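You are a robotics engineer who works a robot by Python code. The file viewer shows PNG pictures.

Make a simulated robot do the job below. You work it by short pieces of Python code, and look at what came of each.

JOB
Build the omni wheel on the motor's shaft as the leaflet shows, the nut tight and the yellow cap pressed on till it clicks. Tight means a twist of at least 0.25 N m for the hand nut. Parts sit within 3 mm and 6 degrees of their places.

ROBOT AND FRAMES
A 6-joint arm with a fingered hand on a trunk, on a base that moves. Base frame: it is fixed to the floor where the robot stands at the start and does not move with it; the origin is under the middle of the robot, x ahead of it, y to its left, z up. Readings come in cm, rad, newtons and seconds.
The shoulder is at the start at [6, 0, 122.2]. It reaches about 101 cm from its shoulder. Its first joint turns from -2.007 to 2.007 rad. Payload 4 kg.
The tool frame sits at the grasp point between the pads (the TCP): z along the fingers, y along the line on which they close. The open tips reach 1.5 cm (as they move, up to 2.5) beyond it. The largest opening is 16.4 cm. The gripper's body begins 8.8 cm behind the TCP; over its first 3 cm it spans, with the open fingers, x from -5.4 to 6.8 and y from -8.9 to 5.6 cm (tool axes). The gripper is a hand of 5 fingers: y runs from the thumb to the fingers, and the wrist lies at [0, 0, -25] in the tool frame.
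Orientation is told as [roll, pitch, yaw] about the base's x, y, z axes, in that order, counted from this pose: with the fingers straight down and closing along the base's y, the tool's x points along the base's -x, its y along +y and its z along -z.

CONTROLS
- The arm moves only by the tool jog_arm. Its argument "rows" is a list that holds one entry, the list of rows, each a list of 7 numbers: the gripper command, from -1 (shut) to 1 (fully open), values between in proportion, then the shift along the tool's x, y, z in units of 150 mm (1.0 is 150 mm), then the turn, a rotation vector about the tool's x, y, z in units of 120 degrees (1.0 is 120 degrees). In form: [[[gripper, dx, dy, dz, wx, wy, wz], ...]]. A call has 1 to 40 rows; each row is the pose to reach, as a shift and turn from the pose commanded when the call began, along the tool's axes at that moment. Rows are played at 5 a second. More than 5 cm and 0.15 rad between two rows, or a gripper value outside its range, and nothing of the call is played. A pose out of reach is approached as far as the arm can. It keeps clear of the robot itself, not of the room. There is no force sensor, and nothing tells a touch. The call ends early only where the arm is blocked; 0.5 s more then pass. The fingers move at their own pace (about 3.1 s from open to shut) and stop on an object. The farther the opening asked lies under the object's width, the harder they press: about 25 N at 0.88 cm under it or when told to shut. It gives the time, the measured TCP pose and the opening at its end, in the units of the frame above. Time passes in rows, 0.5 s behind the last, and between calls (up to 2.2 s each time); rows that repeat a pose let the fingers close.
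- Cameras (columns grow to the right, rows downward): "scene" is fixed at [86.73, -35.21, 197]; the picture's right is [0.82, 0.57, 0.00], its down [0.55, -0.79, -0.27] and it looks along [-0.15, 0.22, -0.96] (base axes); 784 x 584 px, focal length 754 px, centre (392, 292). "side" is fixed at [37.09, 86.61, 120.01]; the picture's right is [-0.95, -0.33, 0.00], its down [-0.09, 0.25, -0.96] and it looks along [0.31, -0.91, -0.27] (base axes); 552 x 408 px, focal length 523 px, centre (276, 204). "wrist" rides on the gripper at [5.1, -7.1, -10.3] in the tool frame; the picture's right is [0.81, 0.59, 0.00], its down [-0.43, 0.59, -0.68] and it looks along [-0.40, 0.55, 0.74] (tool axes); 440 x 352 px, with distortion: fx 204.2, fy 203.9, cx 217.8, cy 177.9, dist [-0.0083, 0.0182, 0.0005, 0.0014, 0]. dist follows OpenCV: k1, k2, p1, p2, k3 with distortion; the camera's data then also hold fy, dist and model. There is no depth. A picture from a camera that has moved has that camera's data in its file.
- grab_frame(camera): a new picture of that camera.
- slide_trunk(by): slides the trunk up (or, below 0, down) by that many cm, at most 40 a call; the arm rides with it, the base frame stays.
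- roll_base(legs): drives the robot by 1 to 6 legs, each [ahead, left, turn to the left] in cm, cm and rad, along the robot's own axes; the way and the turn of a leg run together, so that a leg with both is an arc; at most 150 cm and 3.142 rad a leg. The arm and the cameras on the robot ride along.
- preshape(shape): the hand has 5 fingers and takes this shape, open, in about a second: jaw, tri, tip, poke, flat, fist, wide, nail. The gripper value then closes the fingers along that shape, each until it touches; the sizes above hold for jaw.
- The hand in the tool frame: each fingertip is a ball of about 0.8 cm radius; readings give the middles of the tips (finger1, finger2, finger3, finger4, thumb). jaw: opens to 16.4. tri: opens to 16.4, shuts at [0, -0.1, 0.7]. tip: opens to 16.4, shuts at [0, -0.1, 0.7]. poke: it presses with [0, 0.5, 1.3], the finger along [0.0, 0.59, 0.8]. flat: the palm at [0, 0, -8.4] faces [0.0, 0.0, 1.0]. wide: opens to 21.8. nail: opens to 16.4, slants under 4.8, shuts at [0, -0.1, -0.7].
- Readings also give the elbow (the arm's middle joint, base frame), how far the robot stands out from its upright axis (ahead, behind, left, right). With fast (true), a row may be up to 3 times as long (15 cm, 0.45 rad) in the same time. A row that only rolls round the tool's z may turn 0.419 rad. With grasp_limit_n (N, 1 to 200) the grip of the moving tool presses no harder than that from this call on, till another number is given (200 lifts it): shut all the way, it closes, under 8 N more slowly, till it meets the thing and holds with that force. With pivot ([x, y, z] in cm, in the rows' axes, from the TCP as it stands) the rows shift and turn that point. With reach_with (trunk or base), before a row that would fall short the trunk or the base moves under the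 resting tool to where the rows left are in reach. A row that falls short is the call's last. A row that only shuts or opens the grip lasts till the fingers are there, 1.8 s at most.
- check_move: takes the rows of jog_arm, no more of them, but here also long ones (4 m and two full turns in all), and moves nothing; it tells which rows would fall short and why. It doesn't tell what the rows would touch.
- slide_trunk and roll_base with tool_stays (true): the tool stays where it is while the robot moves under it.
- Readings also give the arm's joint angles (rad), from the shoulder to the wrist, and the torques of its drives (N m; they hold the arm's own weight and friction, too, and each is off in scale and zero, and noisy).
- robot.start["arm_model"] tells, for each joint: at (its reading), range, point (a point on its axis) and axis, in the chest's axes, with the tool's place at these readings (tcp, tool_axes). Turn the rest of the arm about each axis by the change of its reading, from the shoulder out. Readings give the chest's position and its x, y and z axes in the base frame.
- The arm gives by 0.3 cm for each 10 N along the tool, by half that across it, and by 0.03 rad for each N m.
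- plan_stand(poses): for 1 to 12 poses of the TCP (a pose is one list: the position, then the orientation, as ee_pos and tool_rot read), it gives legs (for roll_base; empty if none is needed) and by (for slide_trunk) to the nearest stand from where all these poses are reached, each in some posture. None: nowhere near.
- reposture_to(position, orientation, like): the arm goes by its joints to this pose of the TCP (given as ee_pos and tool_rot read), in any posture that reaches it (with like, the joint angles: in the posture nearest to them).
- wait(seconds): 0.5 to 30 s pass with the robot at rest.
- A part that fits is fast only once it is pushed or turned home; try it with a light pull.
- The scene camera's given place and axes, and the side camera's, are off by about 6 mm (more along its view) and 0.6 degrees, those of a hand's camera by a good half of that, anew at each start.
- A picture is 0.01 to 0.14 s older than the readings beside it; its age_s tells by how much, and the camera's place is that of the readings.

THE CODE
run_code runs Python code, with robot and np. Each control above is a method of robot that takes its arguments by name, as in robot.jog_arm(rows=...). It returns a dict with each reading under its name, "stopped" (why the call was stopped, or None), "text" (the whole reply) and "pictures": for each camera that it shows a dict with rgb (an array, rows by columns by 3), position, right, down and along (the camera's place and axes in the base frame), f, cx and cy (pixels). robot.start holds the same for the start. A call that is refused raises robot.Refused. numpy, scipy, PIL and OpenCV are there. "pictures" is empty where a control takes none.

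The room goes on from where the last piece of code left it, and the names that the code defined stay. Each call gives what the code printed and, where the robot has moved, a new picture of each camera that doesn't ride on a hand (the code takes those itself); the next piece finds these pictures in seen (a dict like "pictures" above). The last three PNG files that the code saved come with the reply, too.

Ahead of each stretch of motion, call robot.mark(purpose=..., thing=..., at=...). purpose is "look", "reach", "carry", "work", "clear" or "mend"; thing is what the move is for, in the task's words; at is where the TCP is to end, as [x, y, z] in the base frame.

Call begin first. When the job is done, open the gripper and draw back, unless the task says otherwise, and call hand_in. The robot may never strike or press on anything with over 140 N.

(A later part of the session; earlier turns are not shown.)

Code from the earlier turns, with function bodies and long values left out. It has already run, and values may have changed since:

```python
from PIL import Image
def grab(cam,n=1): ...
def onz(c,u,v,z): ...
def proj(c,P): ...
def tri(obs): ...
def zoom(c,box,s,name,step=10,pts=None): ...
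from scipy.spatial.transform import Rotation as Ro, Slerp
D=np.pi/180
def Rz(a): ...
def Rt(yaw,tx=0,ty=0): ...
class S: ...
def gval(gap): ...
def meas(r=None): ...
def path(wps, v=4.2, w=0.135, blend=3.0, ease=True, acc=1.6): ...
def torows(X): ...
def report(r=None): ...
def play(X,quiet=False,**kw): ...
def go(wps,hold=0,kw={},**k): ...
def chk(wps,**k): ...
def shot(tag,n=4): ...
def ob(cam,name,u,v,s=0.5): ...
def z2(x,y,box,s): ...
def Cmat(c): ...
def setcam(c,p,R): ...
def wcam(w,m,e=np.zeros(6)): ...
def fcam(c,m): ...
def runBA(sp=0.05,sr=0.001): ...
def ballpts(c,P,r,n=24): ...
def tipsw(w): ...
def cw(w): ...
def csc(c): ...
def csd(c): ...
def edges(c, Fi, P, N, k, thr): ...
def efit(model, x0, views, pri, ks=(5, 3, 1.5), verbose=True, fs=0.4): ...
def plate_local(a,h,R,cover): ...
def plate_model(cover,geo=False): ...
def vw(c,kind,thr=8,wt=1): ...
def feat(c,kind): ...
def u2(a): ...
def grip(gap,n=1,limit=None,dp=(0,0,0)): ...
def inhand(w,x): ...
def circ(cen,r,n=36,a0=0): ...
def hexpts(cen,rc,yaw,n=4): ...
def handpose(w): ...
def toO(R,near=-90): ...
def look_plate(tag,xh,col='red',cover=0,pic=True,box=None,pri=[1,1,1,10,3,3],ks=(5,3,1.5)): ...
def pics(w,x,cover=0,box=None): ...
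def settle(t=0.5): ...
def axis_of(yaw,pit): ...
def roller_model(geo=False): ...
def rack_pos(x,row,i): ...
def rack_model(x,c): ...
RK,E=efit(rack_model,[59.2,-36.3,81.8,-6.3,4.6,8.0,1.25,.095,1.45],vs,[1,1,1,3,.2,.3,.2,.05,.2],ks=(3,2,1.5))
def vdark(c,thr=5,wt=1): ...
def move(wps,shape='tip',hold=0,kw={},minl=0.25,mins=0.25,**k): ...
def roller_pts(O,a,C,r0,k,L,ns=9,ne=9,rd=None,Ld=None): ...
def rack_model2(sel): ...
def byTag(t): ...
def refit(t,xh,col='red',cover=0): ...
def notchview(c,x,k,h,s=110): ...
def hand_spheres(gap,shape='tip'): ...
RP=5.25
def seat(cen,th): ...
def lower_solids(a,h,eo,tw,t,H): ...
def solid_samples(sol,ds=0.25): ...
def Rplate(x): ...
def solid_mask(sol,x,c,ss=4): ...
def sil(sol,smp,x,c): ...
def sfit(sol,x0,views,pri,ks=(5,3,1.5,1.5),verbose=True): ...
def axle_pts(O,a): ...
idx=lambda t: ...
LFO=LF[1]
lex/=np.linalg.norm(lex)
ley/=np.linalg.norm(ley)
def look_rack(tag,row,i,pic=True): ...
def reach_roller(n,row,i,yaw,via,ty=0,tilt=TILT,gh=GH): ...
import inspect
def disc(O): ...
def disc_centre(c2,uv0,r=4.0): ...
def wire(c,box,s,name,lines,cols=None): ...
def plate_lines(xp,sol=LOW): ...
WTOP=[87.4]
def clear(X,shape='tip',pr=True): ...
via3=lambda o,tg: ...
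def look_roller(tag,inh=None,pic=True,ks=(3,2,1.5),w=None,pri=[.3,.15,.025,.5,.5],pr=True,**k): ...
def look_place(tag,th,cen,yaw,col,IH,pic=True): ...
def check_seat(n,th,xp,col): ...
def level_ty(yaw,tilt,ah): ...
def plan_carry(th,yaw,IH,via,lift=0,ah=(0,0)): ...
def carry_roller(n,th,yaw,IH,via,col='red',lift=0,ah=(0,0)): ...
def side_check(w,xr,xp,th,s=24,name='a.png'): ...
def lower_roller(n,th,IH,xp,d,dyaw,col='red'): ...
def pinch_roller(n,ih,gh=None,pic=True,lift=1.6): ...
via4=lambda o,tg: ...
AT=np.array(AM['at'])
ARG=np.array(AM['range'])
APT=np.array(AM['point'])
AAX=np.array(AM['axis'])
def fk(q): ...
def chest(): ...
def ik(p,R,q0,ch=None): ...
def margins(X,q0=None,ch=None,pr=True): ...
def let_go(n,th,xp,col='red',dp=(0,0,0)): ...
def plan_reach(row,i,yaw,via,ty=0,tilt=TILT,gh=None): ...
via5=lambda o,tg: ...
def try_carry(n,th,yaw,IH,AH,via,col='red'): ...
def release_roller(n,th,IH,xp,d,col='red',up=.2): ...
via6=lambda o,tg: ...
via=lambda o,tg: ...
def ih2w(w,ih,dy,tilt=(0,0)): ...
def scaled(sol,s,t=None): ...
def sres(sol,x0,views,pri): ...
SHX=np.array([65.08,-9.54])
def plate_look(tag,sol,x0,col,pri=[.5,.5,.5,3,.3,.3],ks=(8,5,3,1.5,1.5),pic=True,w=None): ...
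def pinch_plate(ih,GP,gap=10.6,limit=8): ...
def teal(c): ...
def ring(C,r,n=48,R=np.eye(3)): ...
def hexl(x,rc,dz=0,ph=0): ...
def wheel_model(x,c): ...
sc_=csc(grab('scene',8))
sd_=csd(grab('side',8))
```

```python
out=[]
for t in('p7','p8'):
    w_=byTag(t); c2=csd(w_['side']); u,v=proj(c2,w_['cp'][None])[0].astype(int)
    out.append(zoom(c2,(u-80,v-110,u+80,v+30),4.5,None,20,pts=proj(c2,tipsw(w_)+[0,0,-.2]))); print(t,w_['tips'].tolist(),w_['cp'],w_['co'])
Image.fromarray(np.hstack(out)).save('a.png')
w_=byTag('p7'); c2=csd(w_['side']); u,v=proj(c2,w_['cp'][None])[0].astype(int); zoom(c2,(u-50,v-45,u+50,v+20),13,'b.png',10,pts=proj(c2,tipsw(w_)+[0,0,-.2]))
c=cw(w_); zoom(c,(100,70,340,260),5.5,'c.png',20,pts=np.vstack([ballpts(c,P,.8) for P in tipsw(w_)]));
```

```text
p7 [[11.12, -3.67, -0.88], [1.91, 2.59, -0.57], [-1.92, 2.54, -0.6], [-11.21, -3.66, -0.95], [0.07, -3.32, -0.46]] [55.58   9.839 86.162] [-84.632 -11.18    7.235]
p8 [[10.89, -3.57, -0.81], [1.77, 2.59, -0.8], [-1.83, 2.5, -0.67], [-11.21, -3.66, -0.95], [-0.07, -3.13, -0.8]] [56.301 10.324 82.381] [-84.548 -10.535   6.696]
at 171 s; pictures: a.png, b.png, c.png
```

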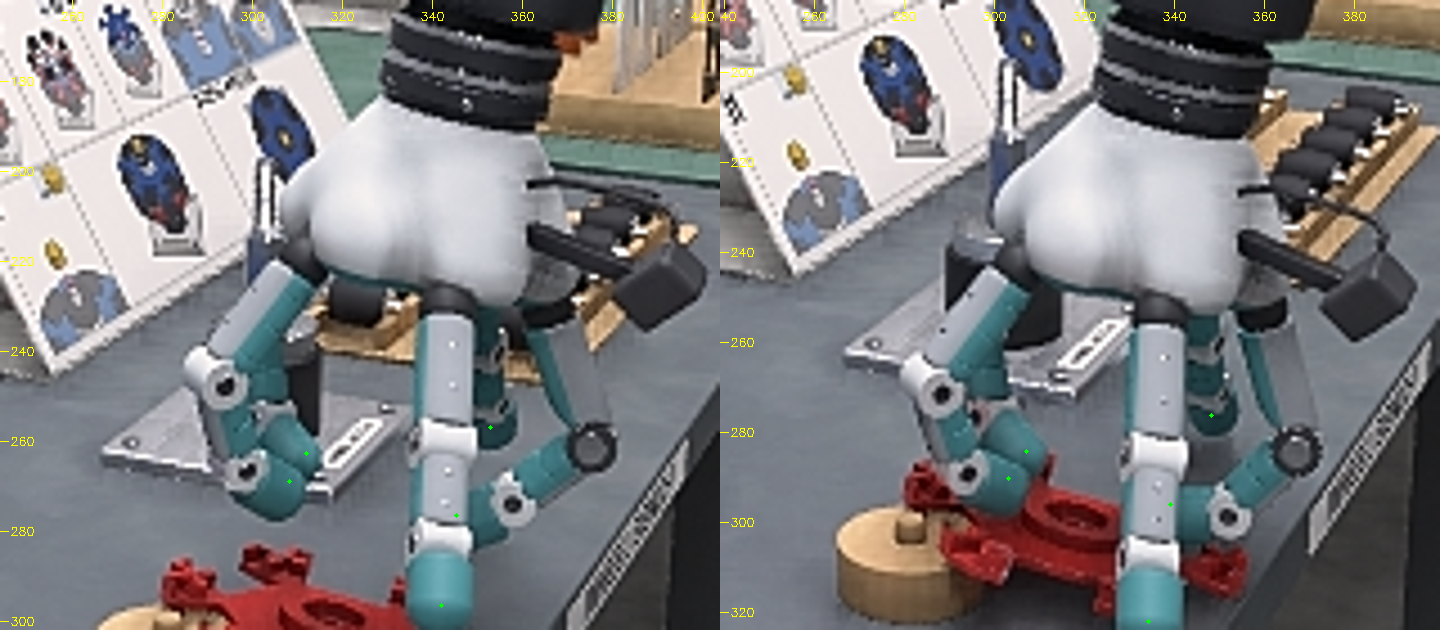

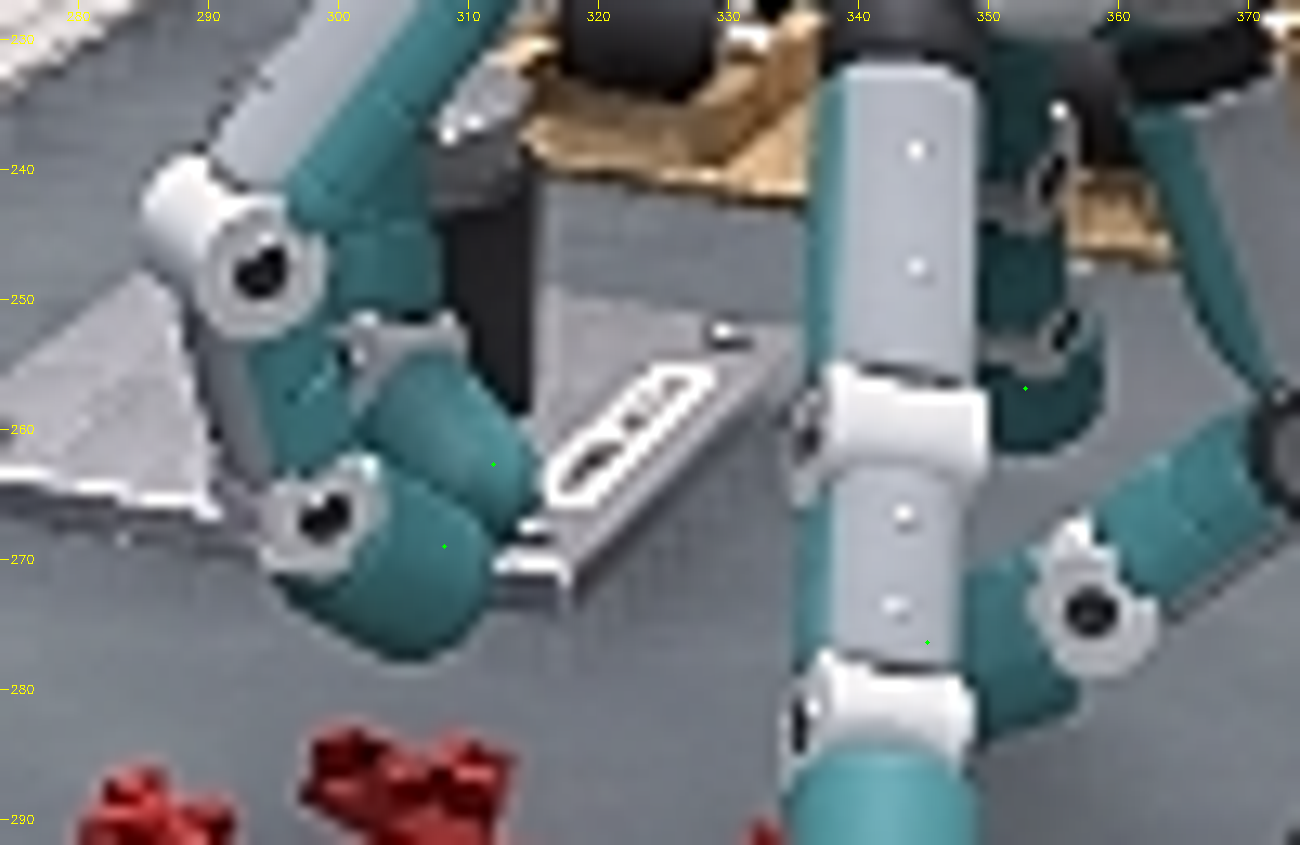

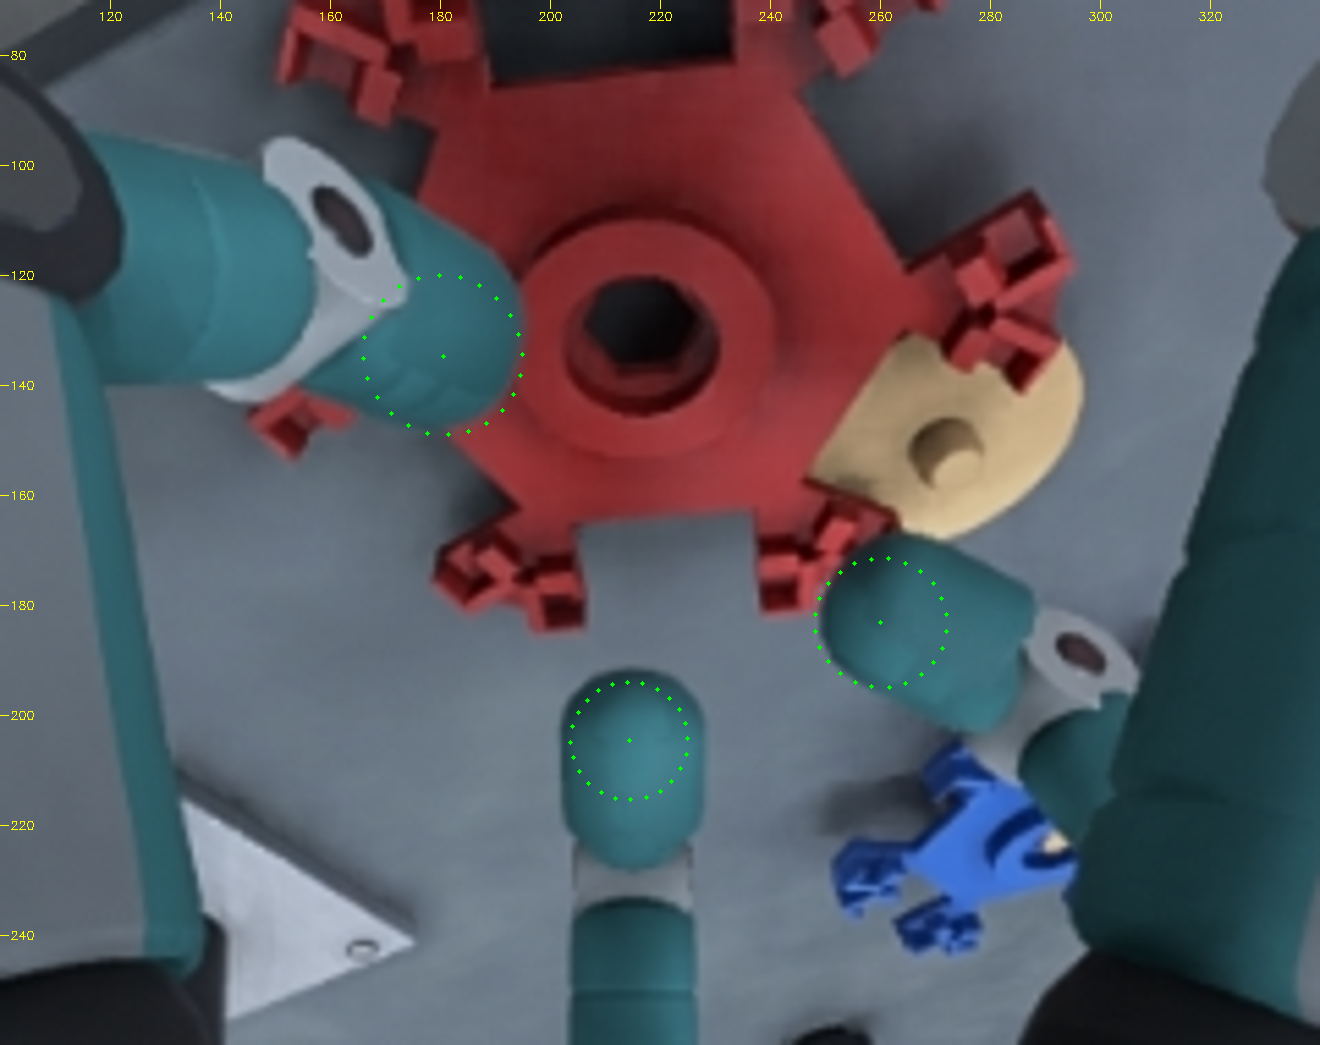

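```python
def ik0(p,o,ch):
    R=Rt(*o); wr=np.array(p)-25*R[:,2]-ch[0]; az=np.arctan2(wr[1],wr[0]-6)
    best=None
    j7=((-(o[0]+90)*D+az+np.pi)%(2*np.pi))-np.pi
    for j5 in(0,):
        q,e=ik(p,R,[-az,.7,0,1.6,j5,.8,j7],ch); q[6]=(q[6]+np.pi)%(2*np.pi)-np.pi
        m=np.minimum(q-ARG[:,0],ARG[:,1]-q); m[2]=9
        best=(q,e,m)
    return best
POS={}
POS['w1']=([104.2,.5,81.6],(-96,0,0)); POS['w2']=([104.2,-13.1,81.6],(-96,-3,0)); POS['cap']=([106.3,6,81.6],(-96,-3,0)); POS['w1hi']=([103,1,92],(-96,-3,0)); POS['nut']=([92.9,-.5,81.6],(-96,0,0))
POS['blue']=([77.6,12.2,83.],(-42,0,0)); POS['bcov']=([79.3,28.2,83.],(-46,0,0)); POS['top']=([65.1,-9.5,97.],(-60,0,0)); POS['low']=([65.1,-9.5,88.],(-60,0,0))
for i,yw in((0,-186),(2,-186),(3,-6),(5,-6)): POS['r%d'%i]=(rack_pos(RK,1,i)+[0,0,1],(yw,-15,0))
for t in(-5.5,54.5,114.5,174.5,-125.5,-65.5):
    o=(t+90,-20,0); POS['s%d'%t]=(np.r_[SHX,89.5]+RP*u2(t),o); POS['S%d'%t]=(np.r_[SHX,96]+(RP+1.5)*u2(t),(t+90,-15,0))
for bx,by,bz in((28,8,122.2),(28,8,130),(28,4,130),(28,12,130),(30,10,134),(26,8,126)):
    ch=(np.array([bx+.7,by,bz]),np.eye(3)); s=''
    for k,(p,o) in POS.items():
        q,e,m=ik0(p,o,ch)
        if e>.05 or m.min()<.2: s+=' %s(j%d %.2f%s)'%(k,m.argmin()+1,m.min(),' FAR %.1f'%e if e>.05 else '')
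    print(bx,by,bz,s)
```

```text
28 8 122.2  top(j4 0.17) s-5(j7 0.06) S-5(j7 0.10) s114(j4 -0.07) S114(j4 -0.11) s174(j4 -0.12) S174(j5 -2.51) s-65(j7 0.14) S-65(j7 0.20)
28 8 130  top(j4 0.20) s-5(j7 0.03) S-5(j7 0.07) s114(j4 0.03) S114(j4 -0.06) s174(j4 -0.01) S174(j4 -0.10) s-125(j7 0.18) s-65(j7 0.10) S-65(j7 0.16)
28 4 130  top(j4 0.14) s-5(j7 -0.02) S-5(j7 0.01) s54(j7 0.19) s114(j4 0.02) S114(j5 -1.59) s174(j4 -0.07) S174(j4 -0.17) s-125(j7 0.03) S-125(j4 0.16) s-65(j7 0.11) S-65(j7 0.20)
28 12 130  w2(j4 0.17 FAR 0.2) r5(j6 0.16) s-5(j7 0.08) S-5(j7 0.13) s114(j4 0.06) S114(j4 -0.03) s174(j4 0.06) S174(j4 -0.03) s-65(j7 0.08) S-65(j7 0.13)
30 10 134  s-5(j7 0.04) S-5(j7 0.09) s54(j7 0.07) s114(j4 0.07) S114(j4 -0.04) s174(j4 0.06) S174(j4 -0.05) s-125(j7 0.05) s-65(j7 0.05) S-65(j7 0.10)
26 8 126  s-5(j7 0.04) S-5(j7 0.08) s114(j4 0.02) S114(j5 -1.49) s174(j4 -0.04) S174(j4 -0.10) s-65(j7 0.14)
at 171 s; pictures: none, as the robot has not moved
```

```python
def ik0(p,o,ch):
    R=Rt(*o); wr=np.array(p)-25*R[:,2]-ch[0]; az=np.arctan2(wr[1],wr[0]-6); best=None
    j7=((-(o[0]+90)*D+az+np.pi)%(2*np.pi))-np.pi
    q,e=ik(p,R,[-az,.7,0,1.6,0,.8,j7],ch)
    if abs(q[4])>np.pi/2+.5: q[4]=(q[4]+np.pi)%(2*np.pi)-np.pi
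    q[6]=(q[6]+np.pi)%(2*np.pi)-np.pi; m=np.minimum(q-ARG[:,0],ARG[:,1]-q); m[2]=9
    return q,e,m
keys=[k for k in POS if k[0] in 'rsS' or k in('blue','bcov','top','low')]
res=[]
for bx in(6,10,14,18):
  for by in(-12,-4,4,10,16):
    for bz in(122.2,130):
        ch=(np.array([bx+.7,by,bz]),np.eye(3)); mm=[]
        for k in keys:
            q,e,m=ik0(*POS[k],ch); mm.append((m.min() if e<.05 else -1,k,m.argmin()+1))
        mm.sort(); res.append((round(mm[0][0],2),bx,by,bz,[(k,j,round(v,2)) for v,k,j in mm[:4]]))
for r in sorted(res,key=lambda r:-r[0])[:14]: print(r[:4],[(k,int(j),float(v)) for k,j,v in r[4]])
for bx,by in((26,8),(28,8),(30,8),(30,4)):
    ch=(np.array([bx+.7,by,122.2]),np.eye(3)); print(bx,by,[(k,ik0(*POS[k],ch)[0][[1,3,5]].round(2).tolist()) for k in('w1','w2','cap','w1hi','top','low')])
```

```text
(np.float64(0.03), 18, 10, 122.2) [('r5', 6, 0.03), ('s-5', 7, 0.06), ('S-5', 7, 0.09), ('S174', 4, 0.1)]
(np.float64(-0.02), 14, 4, 122.2) [('s-5', 7, -0.02), ('S-5', 7, -0.01), ('S174', 4, 0.13), ('s174', 4, 0.14)]
(np.float64(-0.02), 18, 4, 122.2) [('s-5', 7, -0.02), ('S-5', 7, 0.0), ('S174', 4, 0.02), ('s174', 4, 0.04)]
(np.float64(-0.02), 18, 4, 130) [('s-5', 7, -0.02), ('S-5', 7, -0.01), ('S174', 4, 0.06), ('s114', 7, 0.13)]
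(np.float64(-0.03), 10, 4, 122.2) [('s-5', 7, -0.03), ('S-5', 7, -0.02), ('r5', 6, 0.1), ('S174', 4, 0.24)]
(np.float64(-0.03), 14, 4, 130) [('s-5', 7, -0.03), ('S-5', 7, -0.02), ('S174', 4, 0.17), ('r5', 6, 0.22)]
(np.float64(-0.05), 10, -12, 122.2) [('s-5', 7, -0.05), ('S-5', 7, -0.04), ('S174', 4, 0.18), ('s174', 4, 0.2)]
(np.float64(-0.06), 14, -12, 122.2) [('s-5', 7, -0.06), ('S-5', 7, -0.05), ('S174', 4, 0.06), ('s174', 4, 0.08)]
(np.float64(-0.06), 14, -12, 130) [('s-5', 7, -0.06), ('S-5', 7, -0.05), ('S174', 4, 0.11), ('s174', 4, 0.17)]
(np.float64(-0.06), 18, -12, 122.2) [('s-5', 7, -0.06), ('S174', 4, -0.05), ('S-5', 7, -0.05), ('s174', 4, -0.03)]
(np.float64(-0.07), 18, -12, 130) [('s-5', 7, -0.07), ('S-5', 7, -0.05), ('S174', 4, -0.0), ('s-125', 7, 0.06)]
(np.float64(-0.12), 14, -4, 122.2) [('s-5', 7, -0.12), ('S-5', 7, -0.12), ('S174', 4, 0.07), ('s174', 4, 0.09)]
(np.float64(-0.12), 14, -4, 130) [('s-5', 7, -0.12), ('S-5', 7, -0.12), ('S174', 4, 0.11), ('s174', 4, 0.18)]
(np.float64(-0.12), 18, -4, 122.2) [('s-5', 7, -0.12), ('S-5', 7, -0.11), ('S174', 4, -0.05), ('s174', 4, -0.02)]
26 8 [('w1', [1.4, 0.72, 1.02]), ('w2', [1.49, 0.55, 1.05]), ('cap', [1.43, 0.67, 0.99]), ('w1hi', [1.09, 1.04, 0.96]), ('top', [0.28, 2.34, 0.52]), ('low', [0.54, 2.31, 0.3])]
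28 8 [('w1', [1.31, 0.89, 0.94]), ('w2', [1.38, 0.77, 0.95]), ('cap', [1.33, 0.86, 0.9]), ('w1hi', [1.03, 1.16, 0.9]), ('top', [0.24, 2.4, 0.5]), ('low', [0.52, 2.36, 0.27])]
30 8 [('w1', [1.25, 1.03, 0.87]), ('w2', [1.3, 0.93, 0.87]), ('cap', [1.26, 1.0, 0.83]), ('w1hi', [0.97, 1.27, 0.85]), ('top', [0.21, 2.45, 0.49]), ('low', [0.5, 2.41, 0.24])]
30 4 [('w1', [1.24, 1.05, 0.85]), ('w2', [1.26, 1.0, 0.83]), ('cap', [1.26, 1.0, 0.83]), ('w1hi', [0.96, 1.29, 0.84]), ('top', [0.17, 2.5, 0.47]), ('low', [0.48, 2.46, 0.2])]
at 171 s; pictures: none, as the robot has not moved
```

```python
W0=APT[5]; L1v=APT[3]-APT[1]; L2v=APT[5]-APT[3]
L1=np.linalg.norm(L1v); L2=np.linalg.norm(L2v)
a1=np.arctan2(np.hypot(*L1v[:2]),L1v[2]); a2=np.arctan2(np.hypot(*L2v[:2]),L2v[2])
def ika(p,o,ch):
    R=ch[1].T@Rt(*o); wr=ch[1].T@(np.array(p)-ch[0])-25*R[:,2]-APT[1]; az=np.arctan2(wr[1],wr[0]); rho=np.hypot(*wr[:2]); dd=np.linalg.norm(wr)
    if dd>=L1+L2: return None,-(dd-L1-L2)-1,'far'
    A=np.arccos((L1**2+dd**2-L2**2)/(2*L1*dd)); g=np.pi-np.arccos((L1**2+L2**2-dd**2)/(2*L1*L2))
    t1=np.arctan2(rho,wr[2])-A; q=np.zeros(7); q[0]=-az; q[1]=AT[1]+t1-a1; q[3]=AT[3]+g-(a2-a1)
    ph=q[1]+q[3]+(np.arctan2(np.hypot(*AAX[4][:2]),AAX[4][2])-AT[1]-AT[3])
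    f=np.array([np.sin(ph)*np.cos(az),np.sin(ph)*np.sin(az),np.cos(ph)]); y=np.array([-np.sin(az),np.cos(az),0]); dn=np.cross(y,f)
    z=R[:,2]; q[5]=np.arccos(np.clip(z@f,-1,1)); q[4]=np.arctan2(z@np.cross(f,dn),z@dn)
    q[6]=0; B=fk(q)[1]; q[6]=np.arctan2(R[:,0]@B[:,1],R[:,0]@B[:,0])
    m=np.minimum(q-ARG[:,0],ARG[:,1]-q); m[2]=(q[5]-.1)
    return q,m.min(),'j%d'%(m.argmin()+1) if m.argmin()!=2 else 'sing'
print(ika(S.p,S.o,chest()),S.r['joint angles']); lp=S.log[-20]; print(ika(lp[0],lp[1],chest()),lp[3]['joint angles'])
keys=[k for k in POS if k[0] in 'rsS' or k in('top','low')]; res=[]
for bx in(4,8,12,16,20):
  for by in(-30,-26,-22,8,12,16):
    for bz in(116,122.2,128):
        ch=(np.array([bx+.7,by,bz]),np.eye(3)); mm=sorted((round(float(ika(*POS[k],ch)[1]),2),k,ika(*POS[k],ch)[2]) for k in keys)
        res.append((mm[0][0],bx,by,bz,mm[:4]))
for r in sorted(res,key=lambda r:-r[0])[:12]: print(r)
for r in sorted([r for r in res if r[2]>0],key=lambda r:-r[0])[:5]: print(r)
```

```text
(array([ 0.147,  0.89 ,  0.   ,  1.472,  0.001,  0.779, -0.569]), np.float64(0.6345578312364473), 'j6') [0.145, 0.885, 0.0, 1.478, -0.002, 0.777, -0.564]
(array([ 0.053,  1.22 ,  0.   ,  0.859, -0.145,  1.335,  2.705]), np.float64(0.07829012483108055), 'j6') [0.052, 1.21, 0.0, 0.874, -0.147, 1.332, 2.709]
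(0.19, 12, -30, 116, [(0.19, 'S-5', 'j6'), (0.19, 'S54', 'j6'), (0.19, 's-5', 'j7'), (0.2, 's174', 'sing')])
(0.17, 16, -30, 116, [(0.17, 's-125', 'sing'), (0.17, 's54', 'j7'), (0.19, 's-5', 'j7'), (0.19, 's174', 'sing')])
(0.14, 12, -26, 116, [(0.14, 's-5', 'j7'), (0.15, 's174', 'sing'), (0.16, 'S-5', 'j7'), (0.23, 'S54', 'j6')])
(0.13, 8, -30, 122.2, [(0.13, 's174', 'sing'), (0.17, 's-125', 'sing'), (0.18, 's-5', 'j7'), (0.2, 'S-5', 'j6')])
(0.13, 12, -30, 122.2, [(0.13, 's174', 'sing'), (0.14, 's-125', 'sing'), (0.18, 's-5', 'j7'), (0.19, 's54', 'j7')])
(0.13, 16, -26, 116, [(0.13, 's174', 'j4'), (0.14, 's-5', 'j7'), (0.15, 'S174', 'j4'), (0.16, 's-125', 'j4')])
(0.12, 8, -26, 116, [(0.12, 'S-5', 'j6'), (0.14, 's-5', 'j7'), (0.17, 'S54', 'j6'), (0.17, 's174', 'sing')])
(0.12, 12, -30, 128, [(0.12, 's174', 'sing'), (0.13, 'S174', 'sing'), (0.13, 's-125', 'sing'), (0.14, 'S-125', 'sing')])
(0.12, 16, -30, 122.2, [(0.12, 's-125', 'sing'), (0.13, 's174', 'sing'), (0.15, 's54', 'j7'), (0.18, 's-5', 'j7')])
(0.11, 16, -26, 122.2, [(0.11, 's174', 'sing'), (0.12, 's-5', 'j7'), (0.14, 'S174', 'j4'), (0.15, 's-125', 'sing')])
(0.1, 4, -30, 128, [(0.1, 's174', 'sing'), (0.11, 's-5', 'j6'), (0.16, 'S-5', 'j6'), (0.16, 's54', 'j6')])
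(0.1, 4, -26, 122.2, [(0.1, 's-5', 'j6'), (0.1, 's174', 'sing'), (0.12, 'S-5', 'j6'), (0.17, 's54', 'j6')])
(0.04, 16, 8, 116, [(0.04, 's-5', 'j7'), (0.06, 'S-5', 'j7'), (0.06, 's174', 'sing'), (0.07, 'r5', 'j6')])
(0.03, 16, 8, 122.2, [(0.03, 's-5', 'j7'), (0.05, 'S-5', 'j7'), (0.07, 's174', 'sing'), (0.09, 'r5', 'j6')])
(0.02, 20, 8, 122.2, [(0.02, 'S174', 'j4'), (0.04, 's-5', 'j7'), (0.05, 's174', 'j4'), (0.06, 'S-5', 'j7')])
(0.01, 20, 8, 116, [(0.01, 's174', 'j4'), (0.03, 'S174', 'j4'), (0.05, 's-5', 'j7'), (0.07, 'S-5', 'j7')])
(-0.04, 20, 12, 116, [(-0.04, 'r5', 'j6'), (0.08, 's174', 'j4'), (0.1, 'S174', 'j4'), (0.1, 's-5', 'j7')])
at 171 s; pictures: none, as the robot has not moved
```

```python
def roll(legs,**kw):
    b0=np.array(S.r['robot x, y, heading']); r=robot.roll_base(legs=legs,**kw); S.r=r; b1=np.array(r['robot x, y, heading'])
    if not kw.get('tool_stays'):
        Rm=Rz(b1[2]-b0[2]); S.p=np.r_[b1[:2],0]+Rm@(S.p-np.r_[b0[:2],0]); S.o=S.o+[(b1[2]-b0[2])/D,0,0]
    S.log.append((S.p.copy(),S.o.copy(),S.g,{k:v for k,v in r.items() if k!='pictures'})); print('base',b1); report(); return r
robot.mark(purpose='reach',thing='first metal ring',at=[104.2,.5,81.6])
wps=[(S.p+[0,0,6],S.o,gval(10.5)),(np.array([69,-3,98.]),(-96.3,0,0),gval(5.4))]
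move(wps,blend=2.5)
r=roll([[29.5,8,0]]); print(r['text'])
```

```text
rows 9 clear: leaflet 8.2 shaft 3.2 table 9.7 wheel 2.0 (row 0; inner rows 6.6)
t 173.0 pos [69.17 -3.01 97.95] err [ 0.17 -0.01 -0.05] roterr(deg) [ 0.057 -0.006  0.043] gap 5.6 stopped None
base [29.84   8.08  -0.003]
t 175.9 pos [98.59  5.42 97.94] err [-0.741  0.568 -0.06 ] roterr(deg) [0.133 0.158 0.502] gap 5.33 stopped None
time_s: 175.9
ee_pos: [98.59, 5.42, 97.94]
tool_rot: [-0.003, 0.002, -1.675]
finger_gap: 5.33
shape: tip
fingertips: [[11.32, -3.79, -0.99], [2.08, 2.83, 0.7], [-2.1, 2.82, 0.67], [-11.16, -3.59, -0.86], [-0.03, -3.45, 0.67]]
joint angles: [0.049, 0.803, 0.0, 1.401, 0.002, 0.937, 0.059]
joint torques: [-0.83, -24.45, 1.99, -7.94, 0.11, 0.02, -0.08]
elbow: [63.7, 6.74, 144.09]
trunk travel left (down, up): [-75.0, 24.0]
robot x, y, heading: [29.84, 8.08, -0.003]
stands out: [76.0, 32.5, 30.8, 30.8]
chest position: [29.84, 8.08, 122.13]
chest axes: [[1.0, 0.0058, -0.0023], [-0.0058, 1.0, -0.0008], [0.0023, 0.0008, 1.0]]
at 176 s; pictures: scene, side
```

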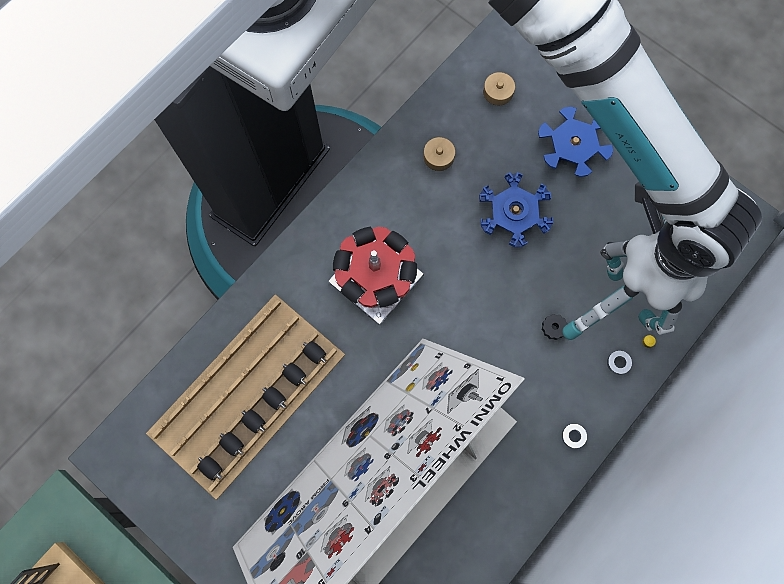

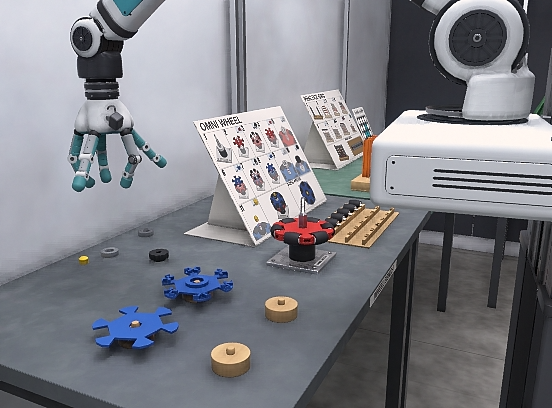

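```python
def roll(legs,**kw):
    c0,R0_=chest(); r=robot.roll_base(legs=legs,**kw); S.r=r; c1,R1_=chest()
    if not kw.get('tool_stays'):
        p,R=meas(); dy=Ro.from_matrix(R@Rt(*S.o).T).as_rotvec()[2]/D; dh=(np.arctan2(R1_[0,1],R1_[0,0])-np.arctan2(R0_[0,1],R0_[0,0]))/D
        pp=c1+Rz(dh*D)@(S.p-c0); S.p=np.r_[(pp[:2]+p[:2])/2,S.p[2]]; S.o=S.o+[(dy+dh)/2,0,0]; print('pred',pp,'meas',p,dy,dh)
    S.log.append((S.p.copy(),S.o.copy(),S.g,{k:v for k,v in r.items() if k!='pictures'})); report(); return r
def chest():
    A=np.array(S.r['chest axes']); return np.array(S.r['chest position']),A.T
S.p=np.array([98.63,5.43,98.0]); S.o=np.array([-96.0,0,0])
w=shot('w0'); c=cw(w)
def ring_model(x,c):  # x,y,ztop,R,h,r
    t=np.linspace(0,2*np.pi,48,endpoint=False); E=np.c_[np.cos(t),np.sin(t),0*t]; T=np.c_[-E[:,1],E[:,0],0*t]
    C=np.array(x[:3]); face=((c['position']-C-x[3]*E)*E).sum(1)>0
    return C+x[3]*E-np.outer(face,[0,0,x[4]]),T,E
L=[ring([104.23,.49,80.8],1.9),ring([104.23,-13.13,80.8],1.9),ring([92.91,-.47,81.5],2),ring([106.33,6.04,80.9],1),np.array([[111.47+.11*y,y,80] for y in(-20,0,20,38)])]
wire(c,(0,0,440,352),3,'a.png',L); print(chest())
```

```text
(array([ 29.84,   8.08, 122.13]), array([[ 1.   , -0.006,  0.002],
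       [ 0.006,  1.   ,  0.001],
       [-0.002, -0.001,  1.   ]]))
at 176 s; pictures: a.png
```

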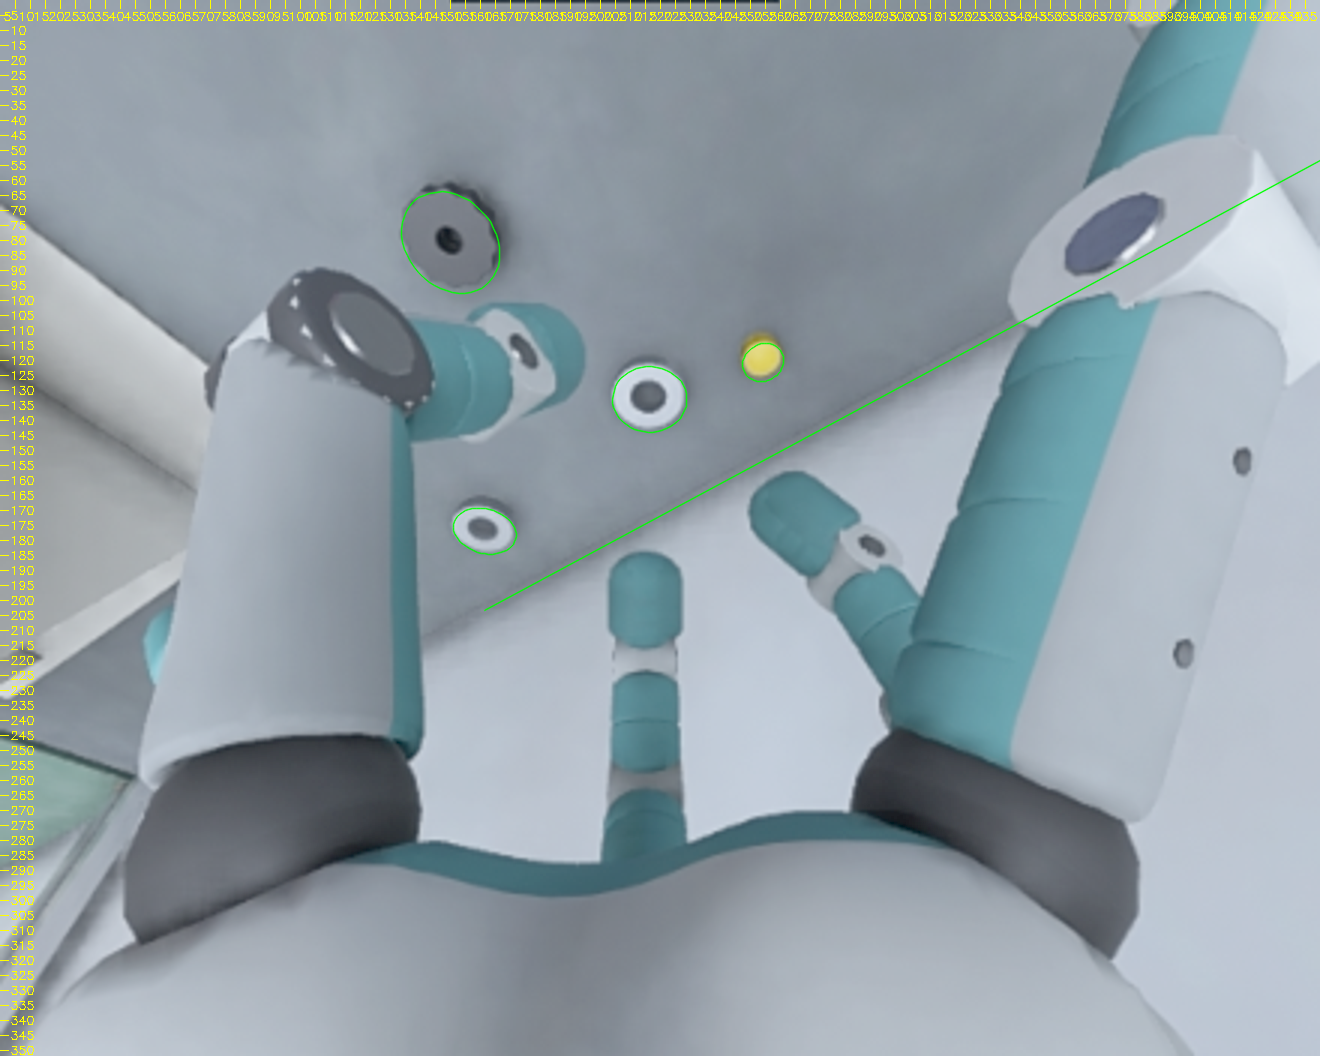

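```python
def wall_clear(X,shape='tip'):
    m=9
    for x in np.atleast_2d(X):
        Sx=hand_spheres((x[6]+1)*8.2,shape)[:-1]; P=x[:3]+Sx[:,:3]@Rt(*x[3:6]).T
        m=min(m,((111.47+.11*P[:,1]-P[:,0])*.994-Sx[:,3]).min())
    return m
W1=np.array([104.23,.49,80.8]); o=np.array([-96.3,0,0]); tg=np.r_[W1[:2],81.6]; g=gval(5.2)
wps=[(tg+[-.5,.3,7],o,g),(tg+[0,0,2.5],o,g,1.8)]
X=path(wps); print('wall',wall_clear(X)); margins(X)
move(wps); w=shot('w1a'); c=cw(w)
def ring_fit(views,x0,pri):
    return efit(ring_model,x0,views,pri,ks=(4,2,1.5))
L=[ring(W1,1.9),ring(W1,.95),ring([*W1[:2],80],1.9),ring([106.33,6.04,80.9],1),np.array([[111.47+.11*y,y,80] for y in(-20,0,20,38)])]
wire(c,(150,70,330,230),7,'a.png',L); zoom(csd(w['side']),(40,150,180,280),8,'b.png');
```

```text
wall 0.9209604429109439
joint margins [1.84 1.14 9.   0.97 2.86 0.48 2.95] max step [0.02 0.1  0.   0.1  0.   0.01 0.02] ik err 0.00 end [ 0.12  1.22  0.    1.01  0.    0.92 -0.  ]
rows 7 clear: leaflet 10.2 shaft 28.4 table 2.3 wheel 24.1 (row 0; inner rows 24.9)
t 177.7 pos [104.26   0.4   83.84] err [ 0.03 -0.09 -0.26] roterr(deg) [0.132 0.159 0.33 ] gap 5.34 stopped None
at 178 s; pictures: scene, side, a.png, b.png
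```

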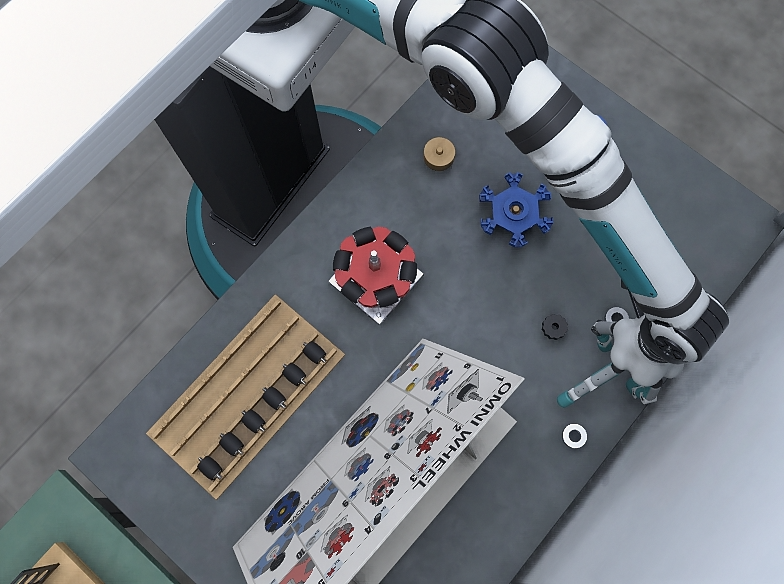

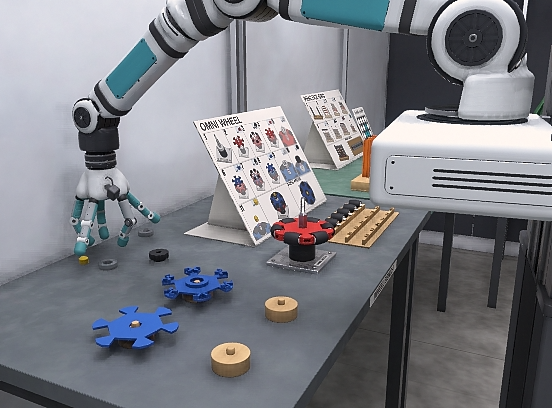

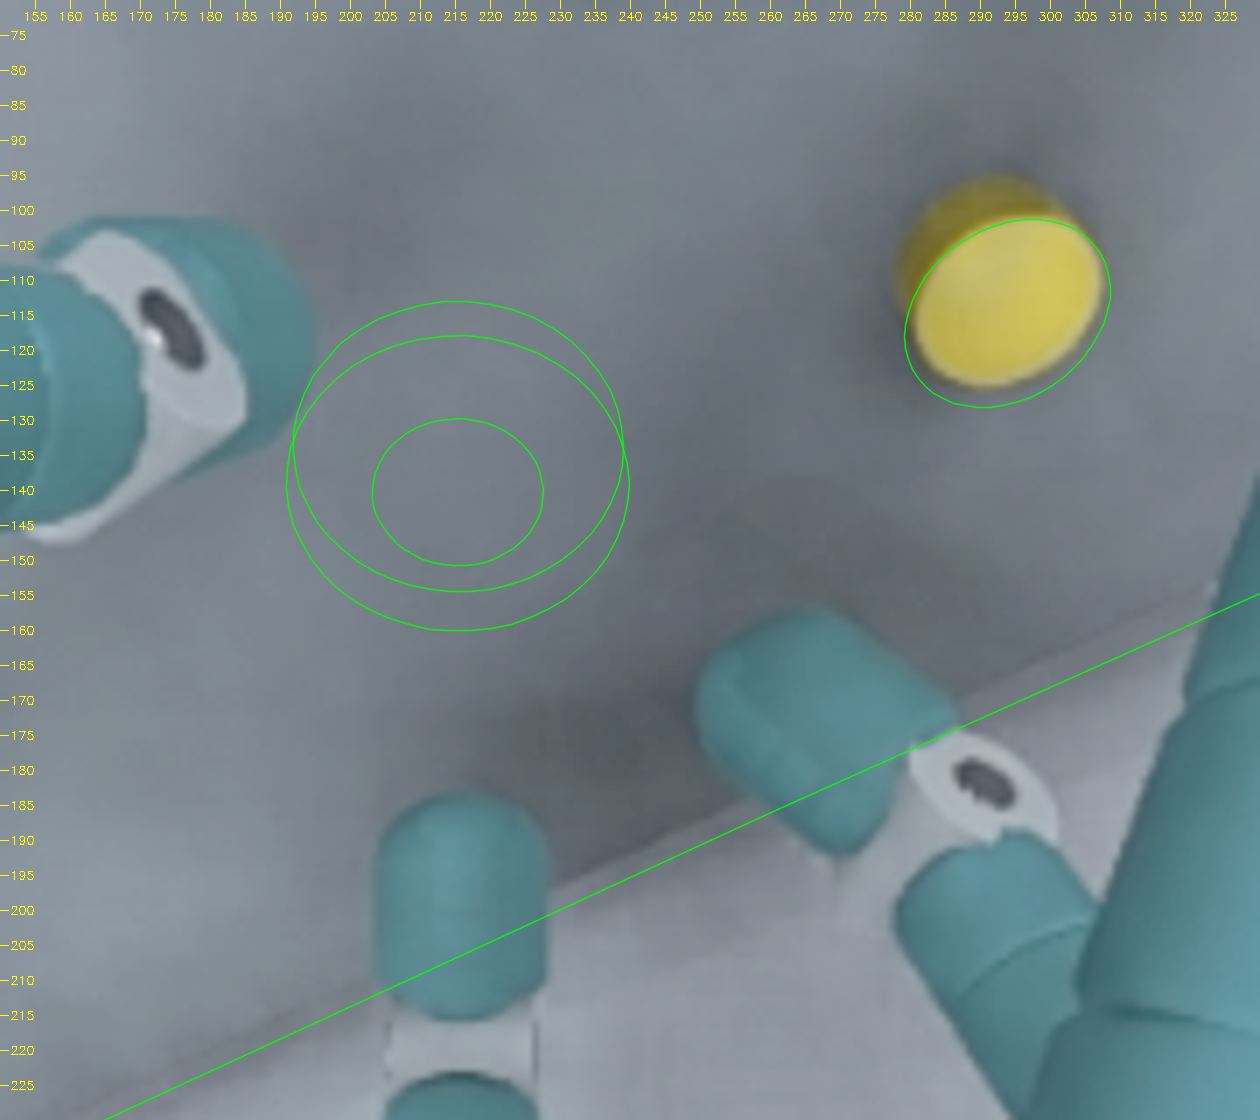

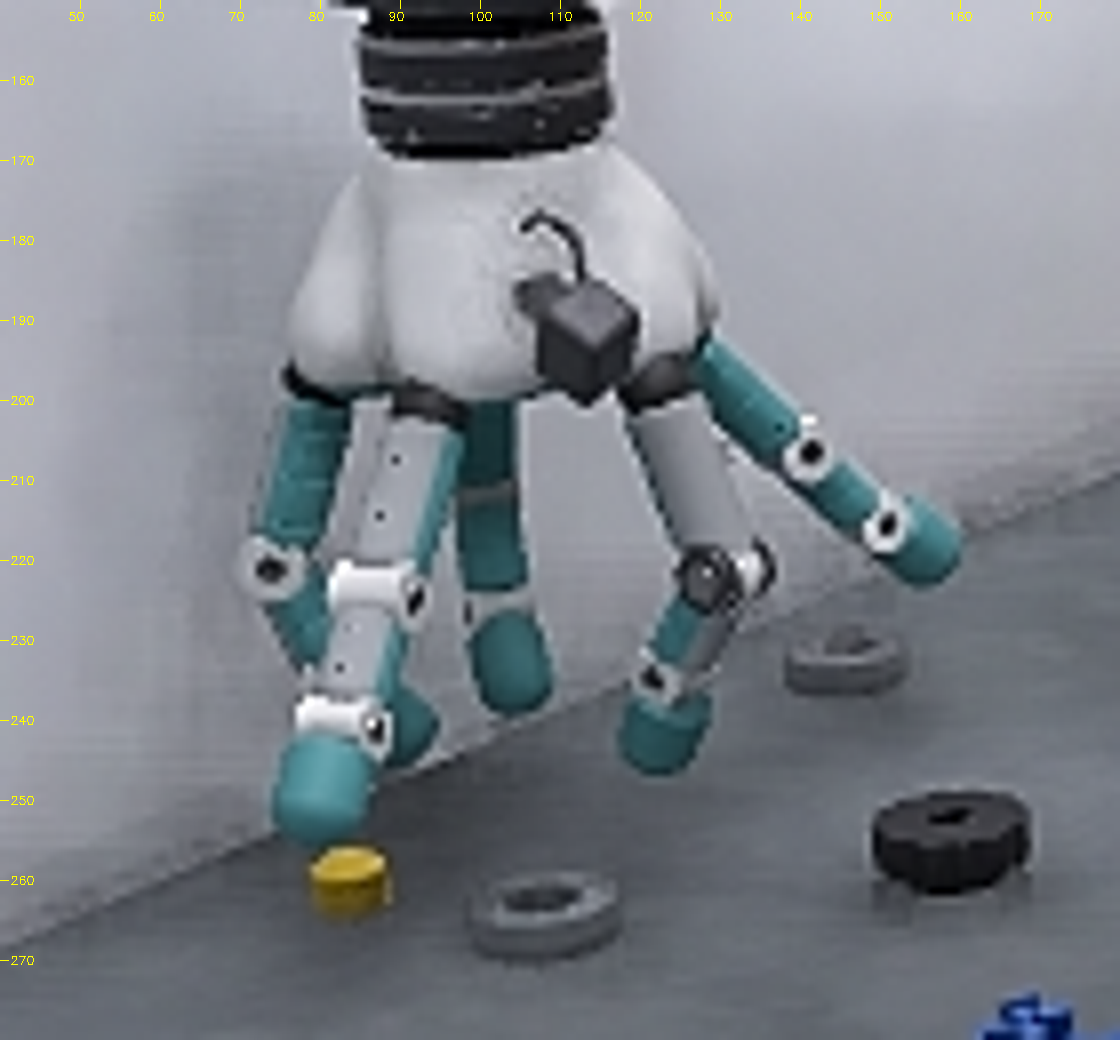

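```python
sc2=csc(grab('scene',6)); sd2=csd(grab('side',6)); w=shot('w1b'); c=cw(w)
zoom(c,(0,0,440,352),2.5,'a.png',50); zoom(sc2,(530,280,670,460),6,'b.png',10)
print(onz(sc2,616,317,80.6),onz(sd2,108,262,80.6))
d_=np.abs(sc2['rgb'].astype(int)-sc_['rgb'].astype(int)).sum(2); Image.fromarray(np.clip(d_*2,0,255).astype(np.uint8)).save('c.png')
print(S.r['text'])
```

```text
[100.077   6.384  80.6  ] [100.513   6.063  80.6  ]
time_s: 177.7
ee_pos: [104.26, 0.4, 83.84]
tool_rot: [-0.003, 0.002, -1.675]
finger_gap: 5.34
shape: tip
fingertips: [[11.32, -3.79, -0.99], [2.08, 2.83, 0.7], [-1.99, 2.82, 0.71], [-11.16, -3.59, -0.86], [-0.03, -3.45, 0.67]]
joint angles: [0.119, 1.22, 0.0, 1.005, 0.002, 0.916, -0.01]
joint torques: [-0.24, -27.39, 1.96, -8.32, 0.04, -0.02, -0.12]
elbow: [69.57, 4.31, 131.08]
joints allow a turn about the tool's z of: [2.967, -2.967]
trunk travel left (down, up): [-75.0, 24.0]
robot x, y, heading: [29.84, 8.08, -0.003]
stands out: [81.6, 32.5, 30.8, 30.8]
chest position: [29.87, 8.05, 122.13]
chest axes: [[1.0, 0.0058, -0.0025], [-0.0058, 1.0, -0.0005], [0.0025, 0.0005, 1.0]]
at 178 s; pictures: a.png, b.png, c.png
```

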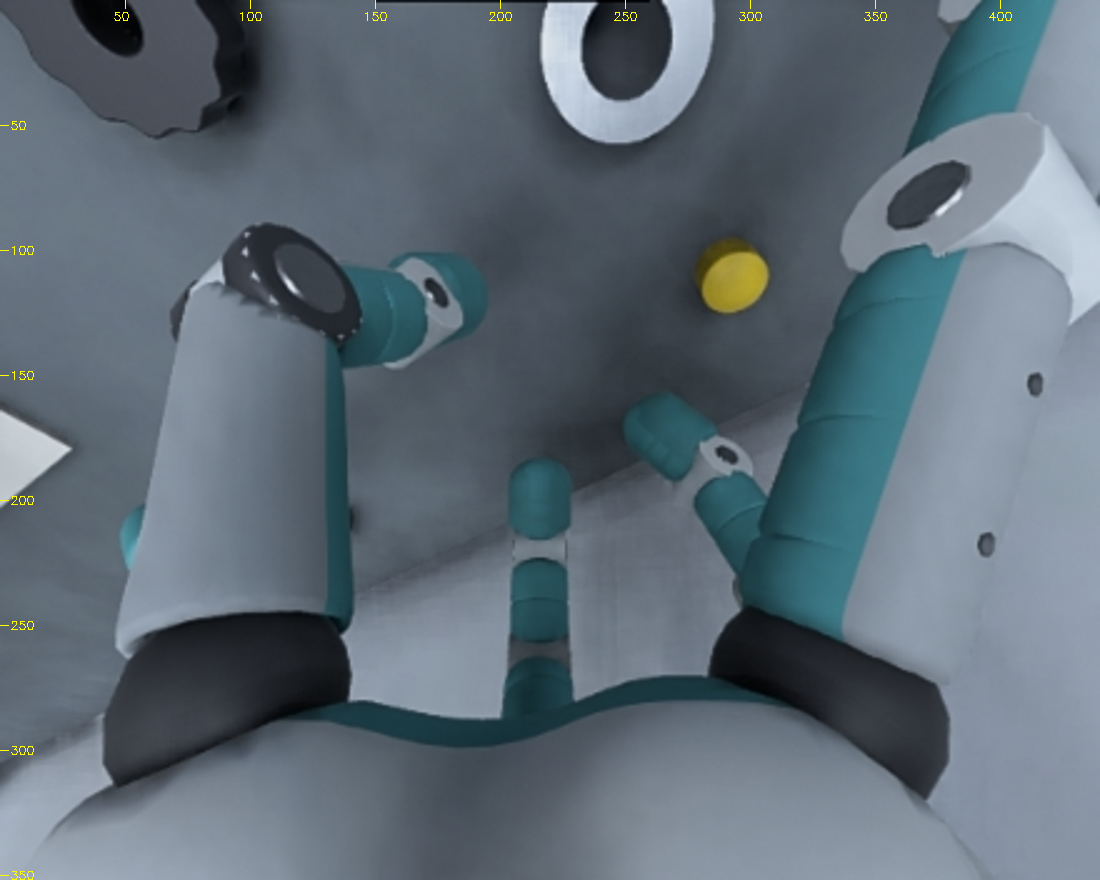

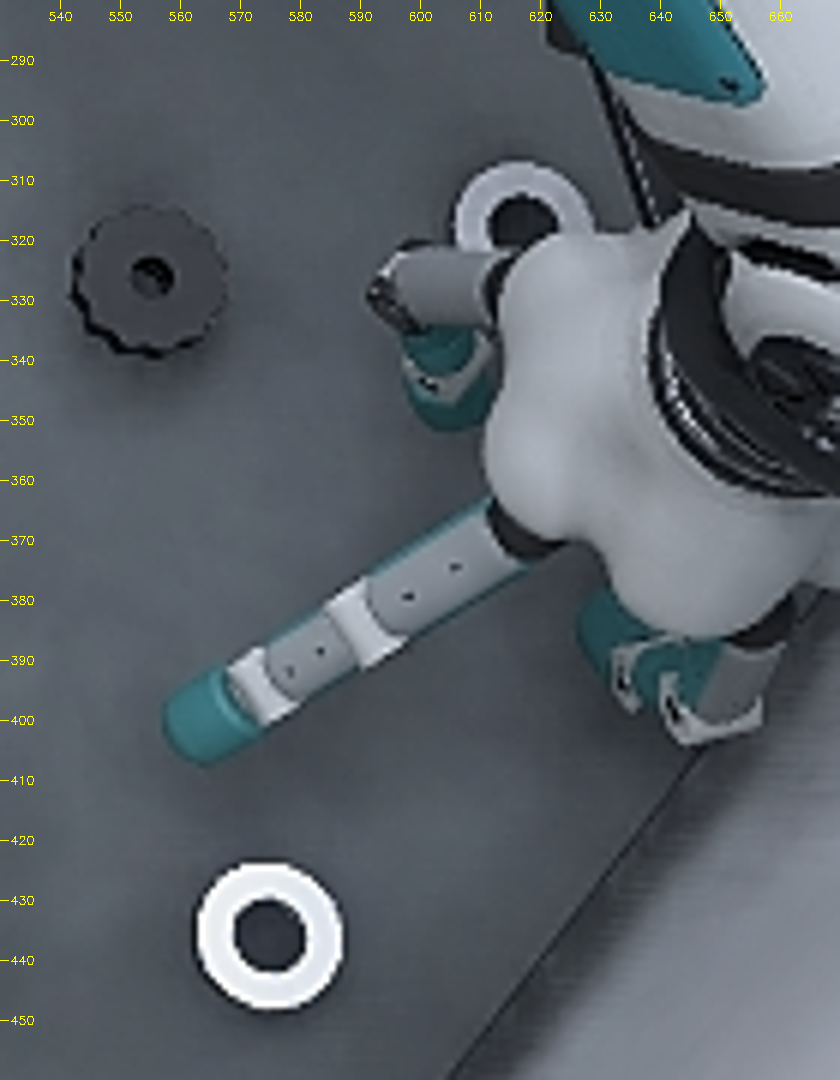

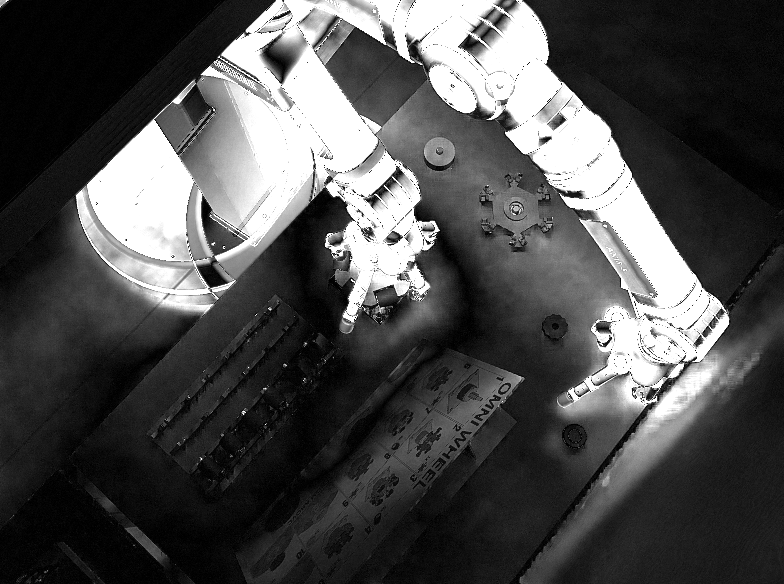

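```python
def ring_top(x,c):  # x,y,ztop,R,h,r : top face only (outer and inner edge)
    t=np.linspace(0,2*np.pi,48,endpoint=False); E=np.c_[np.cos(t),np.sin(t),0*t]; T=np.c_[-E[:,1],E[:,0],0*t]; C=np.array(x[:3])
    return np.vstack([C+x[3]*E,C+x[5]*E]),np.vstack([T,T]),np.vstack([E,-E])
w0=byTag('w0'); 
for nm,cs,x0 in(('w1 old',[cw(w0)],[104.23,.49,80.8]),('w2',[cw(w0)],[104.23,-13.13,80.8]),('w1 new',[cw(byTag('w1a'))],[100.2,6.1,80.8]),('w1 new',[c],[100.2,6.1,80.8])):
    print(nm,end=' '); xg,E=efit(ring_top,[*x0,1.9,.8,.95],[vw(k,'bright',6) for k in cs],[.5,.5,.01,.2,.01,.2],ks=(6,4,2,1.5))
A=wire(c,(205,0,300,70),10,'a.png',[ring(xg[:3],xg[3]),ring(xg[:3],xg[5]),ring([*xg[:2],80],xg[5])])
s0=np.array([*xg[:2],80.6])+[.0,.1,0]
wire(sd2,(92,250,124,276),30,'b.png',[ring(s0,xg[3]),ring(s0-[0,0,.8],xg[3])]);
```

```text
w1 old fit [104.057   0.586  80.8     1.813   0.8     0.932] n [96] medres 0.062
w2 fit [104.036 -13.053  80.8     1.813   0.8     0.927] n [96] medres 0.055
w1 new fit [99.912  6.924 80.8    1.802  0.8    0.954] n [64] medres 0.062
w1 new fit [99.912  6.924 80.8    1.802  0.8    0.954] n [64] medres 0.066
at 178 s; pictures: a.png, b.png
```

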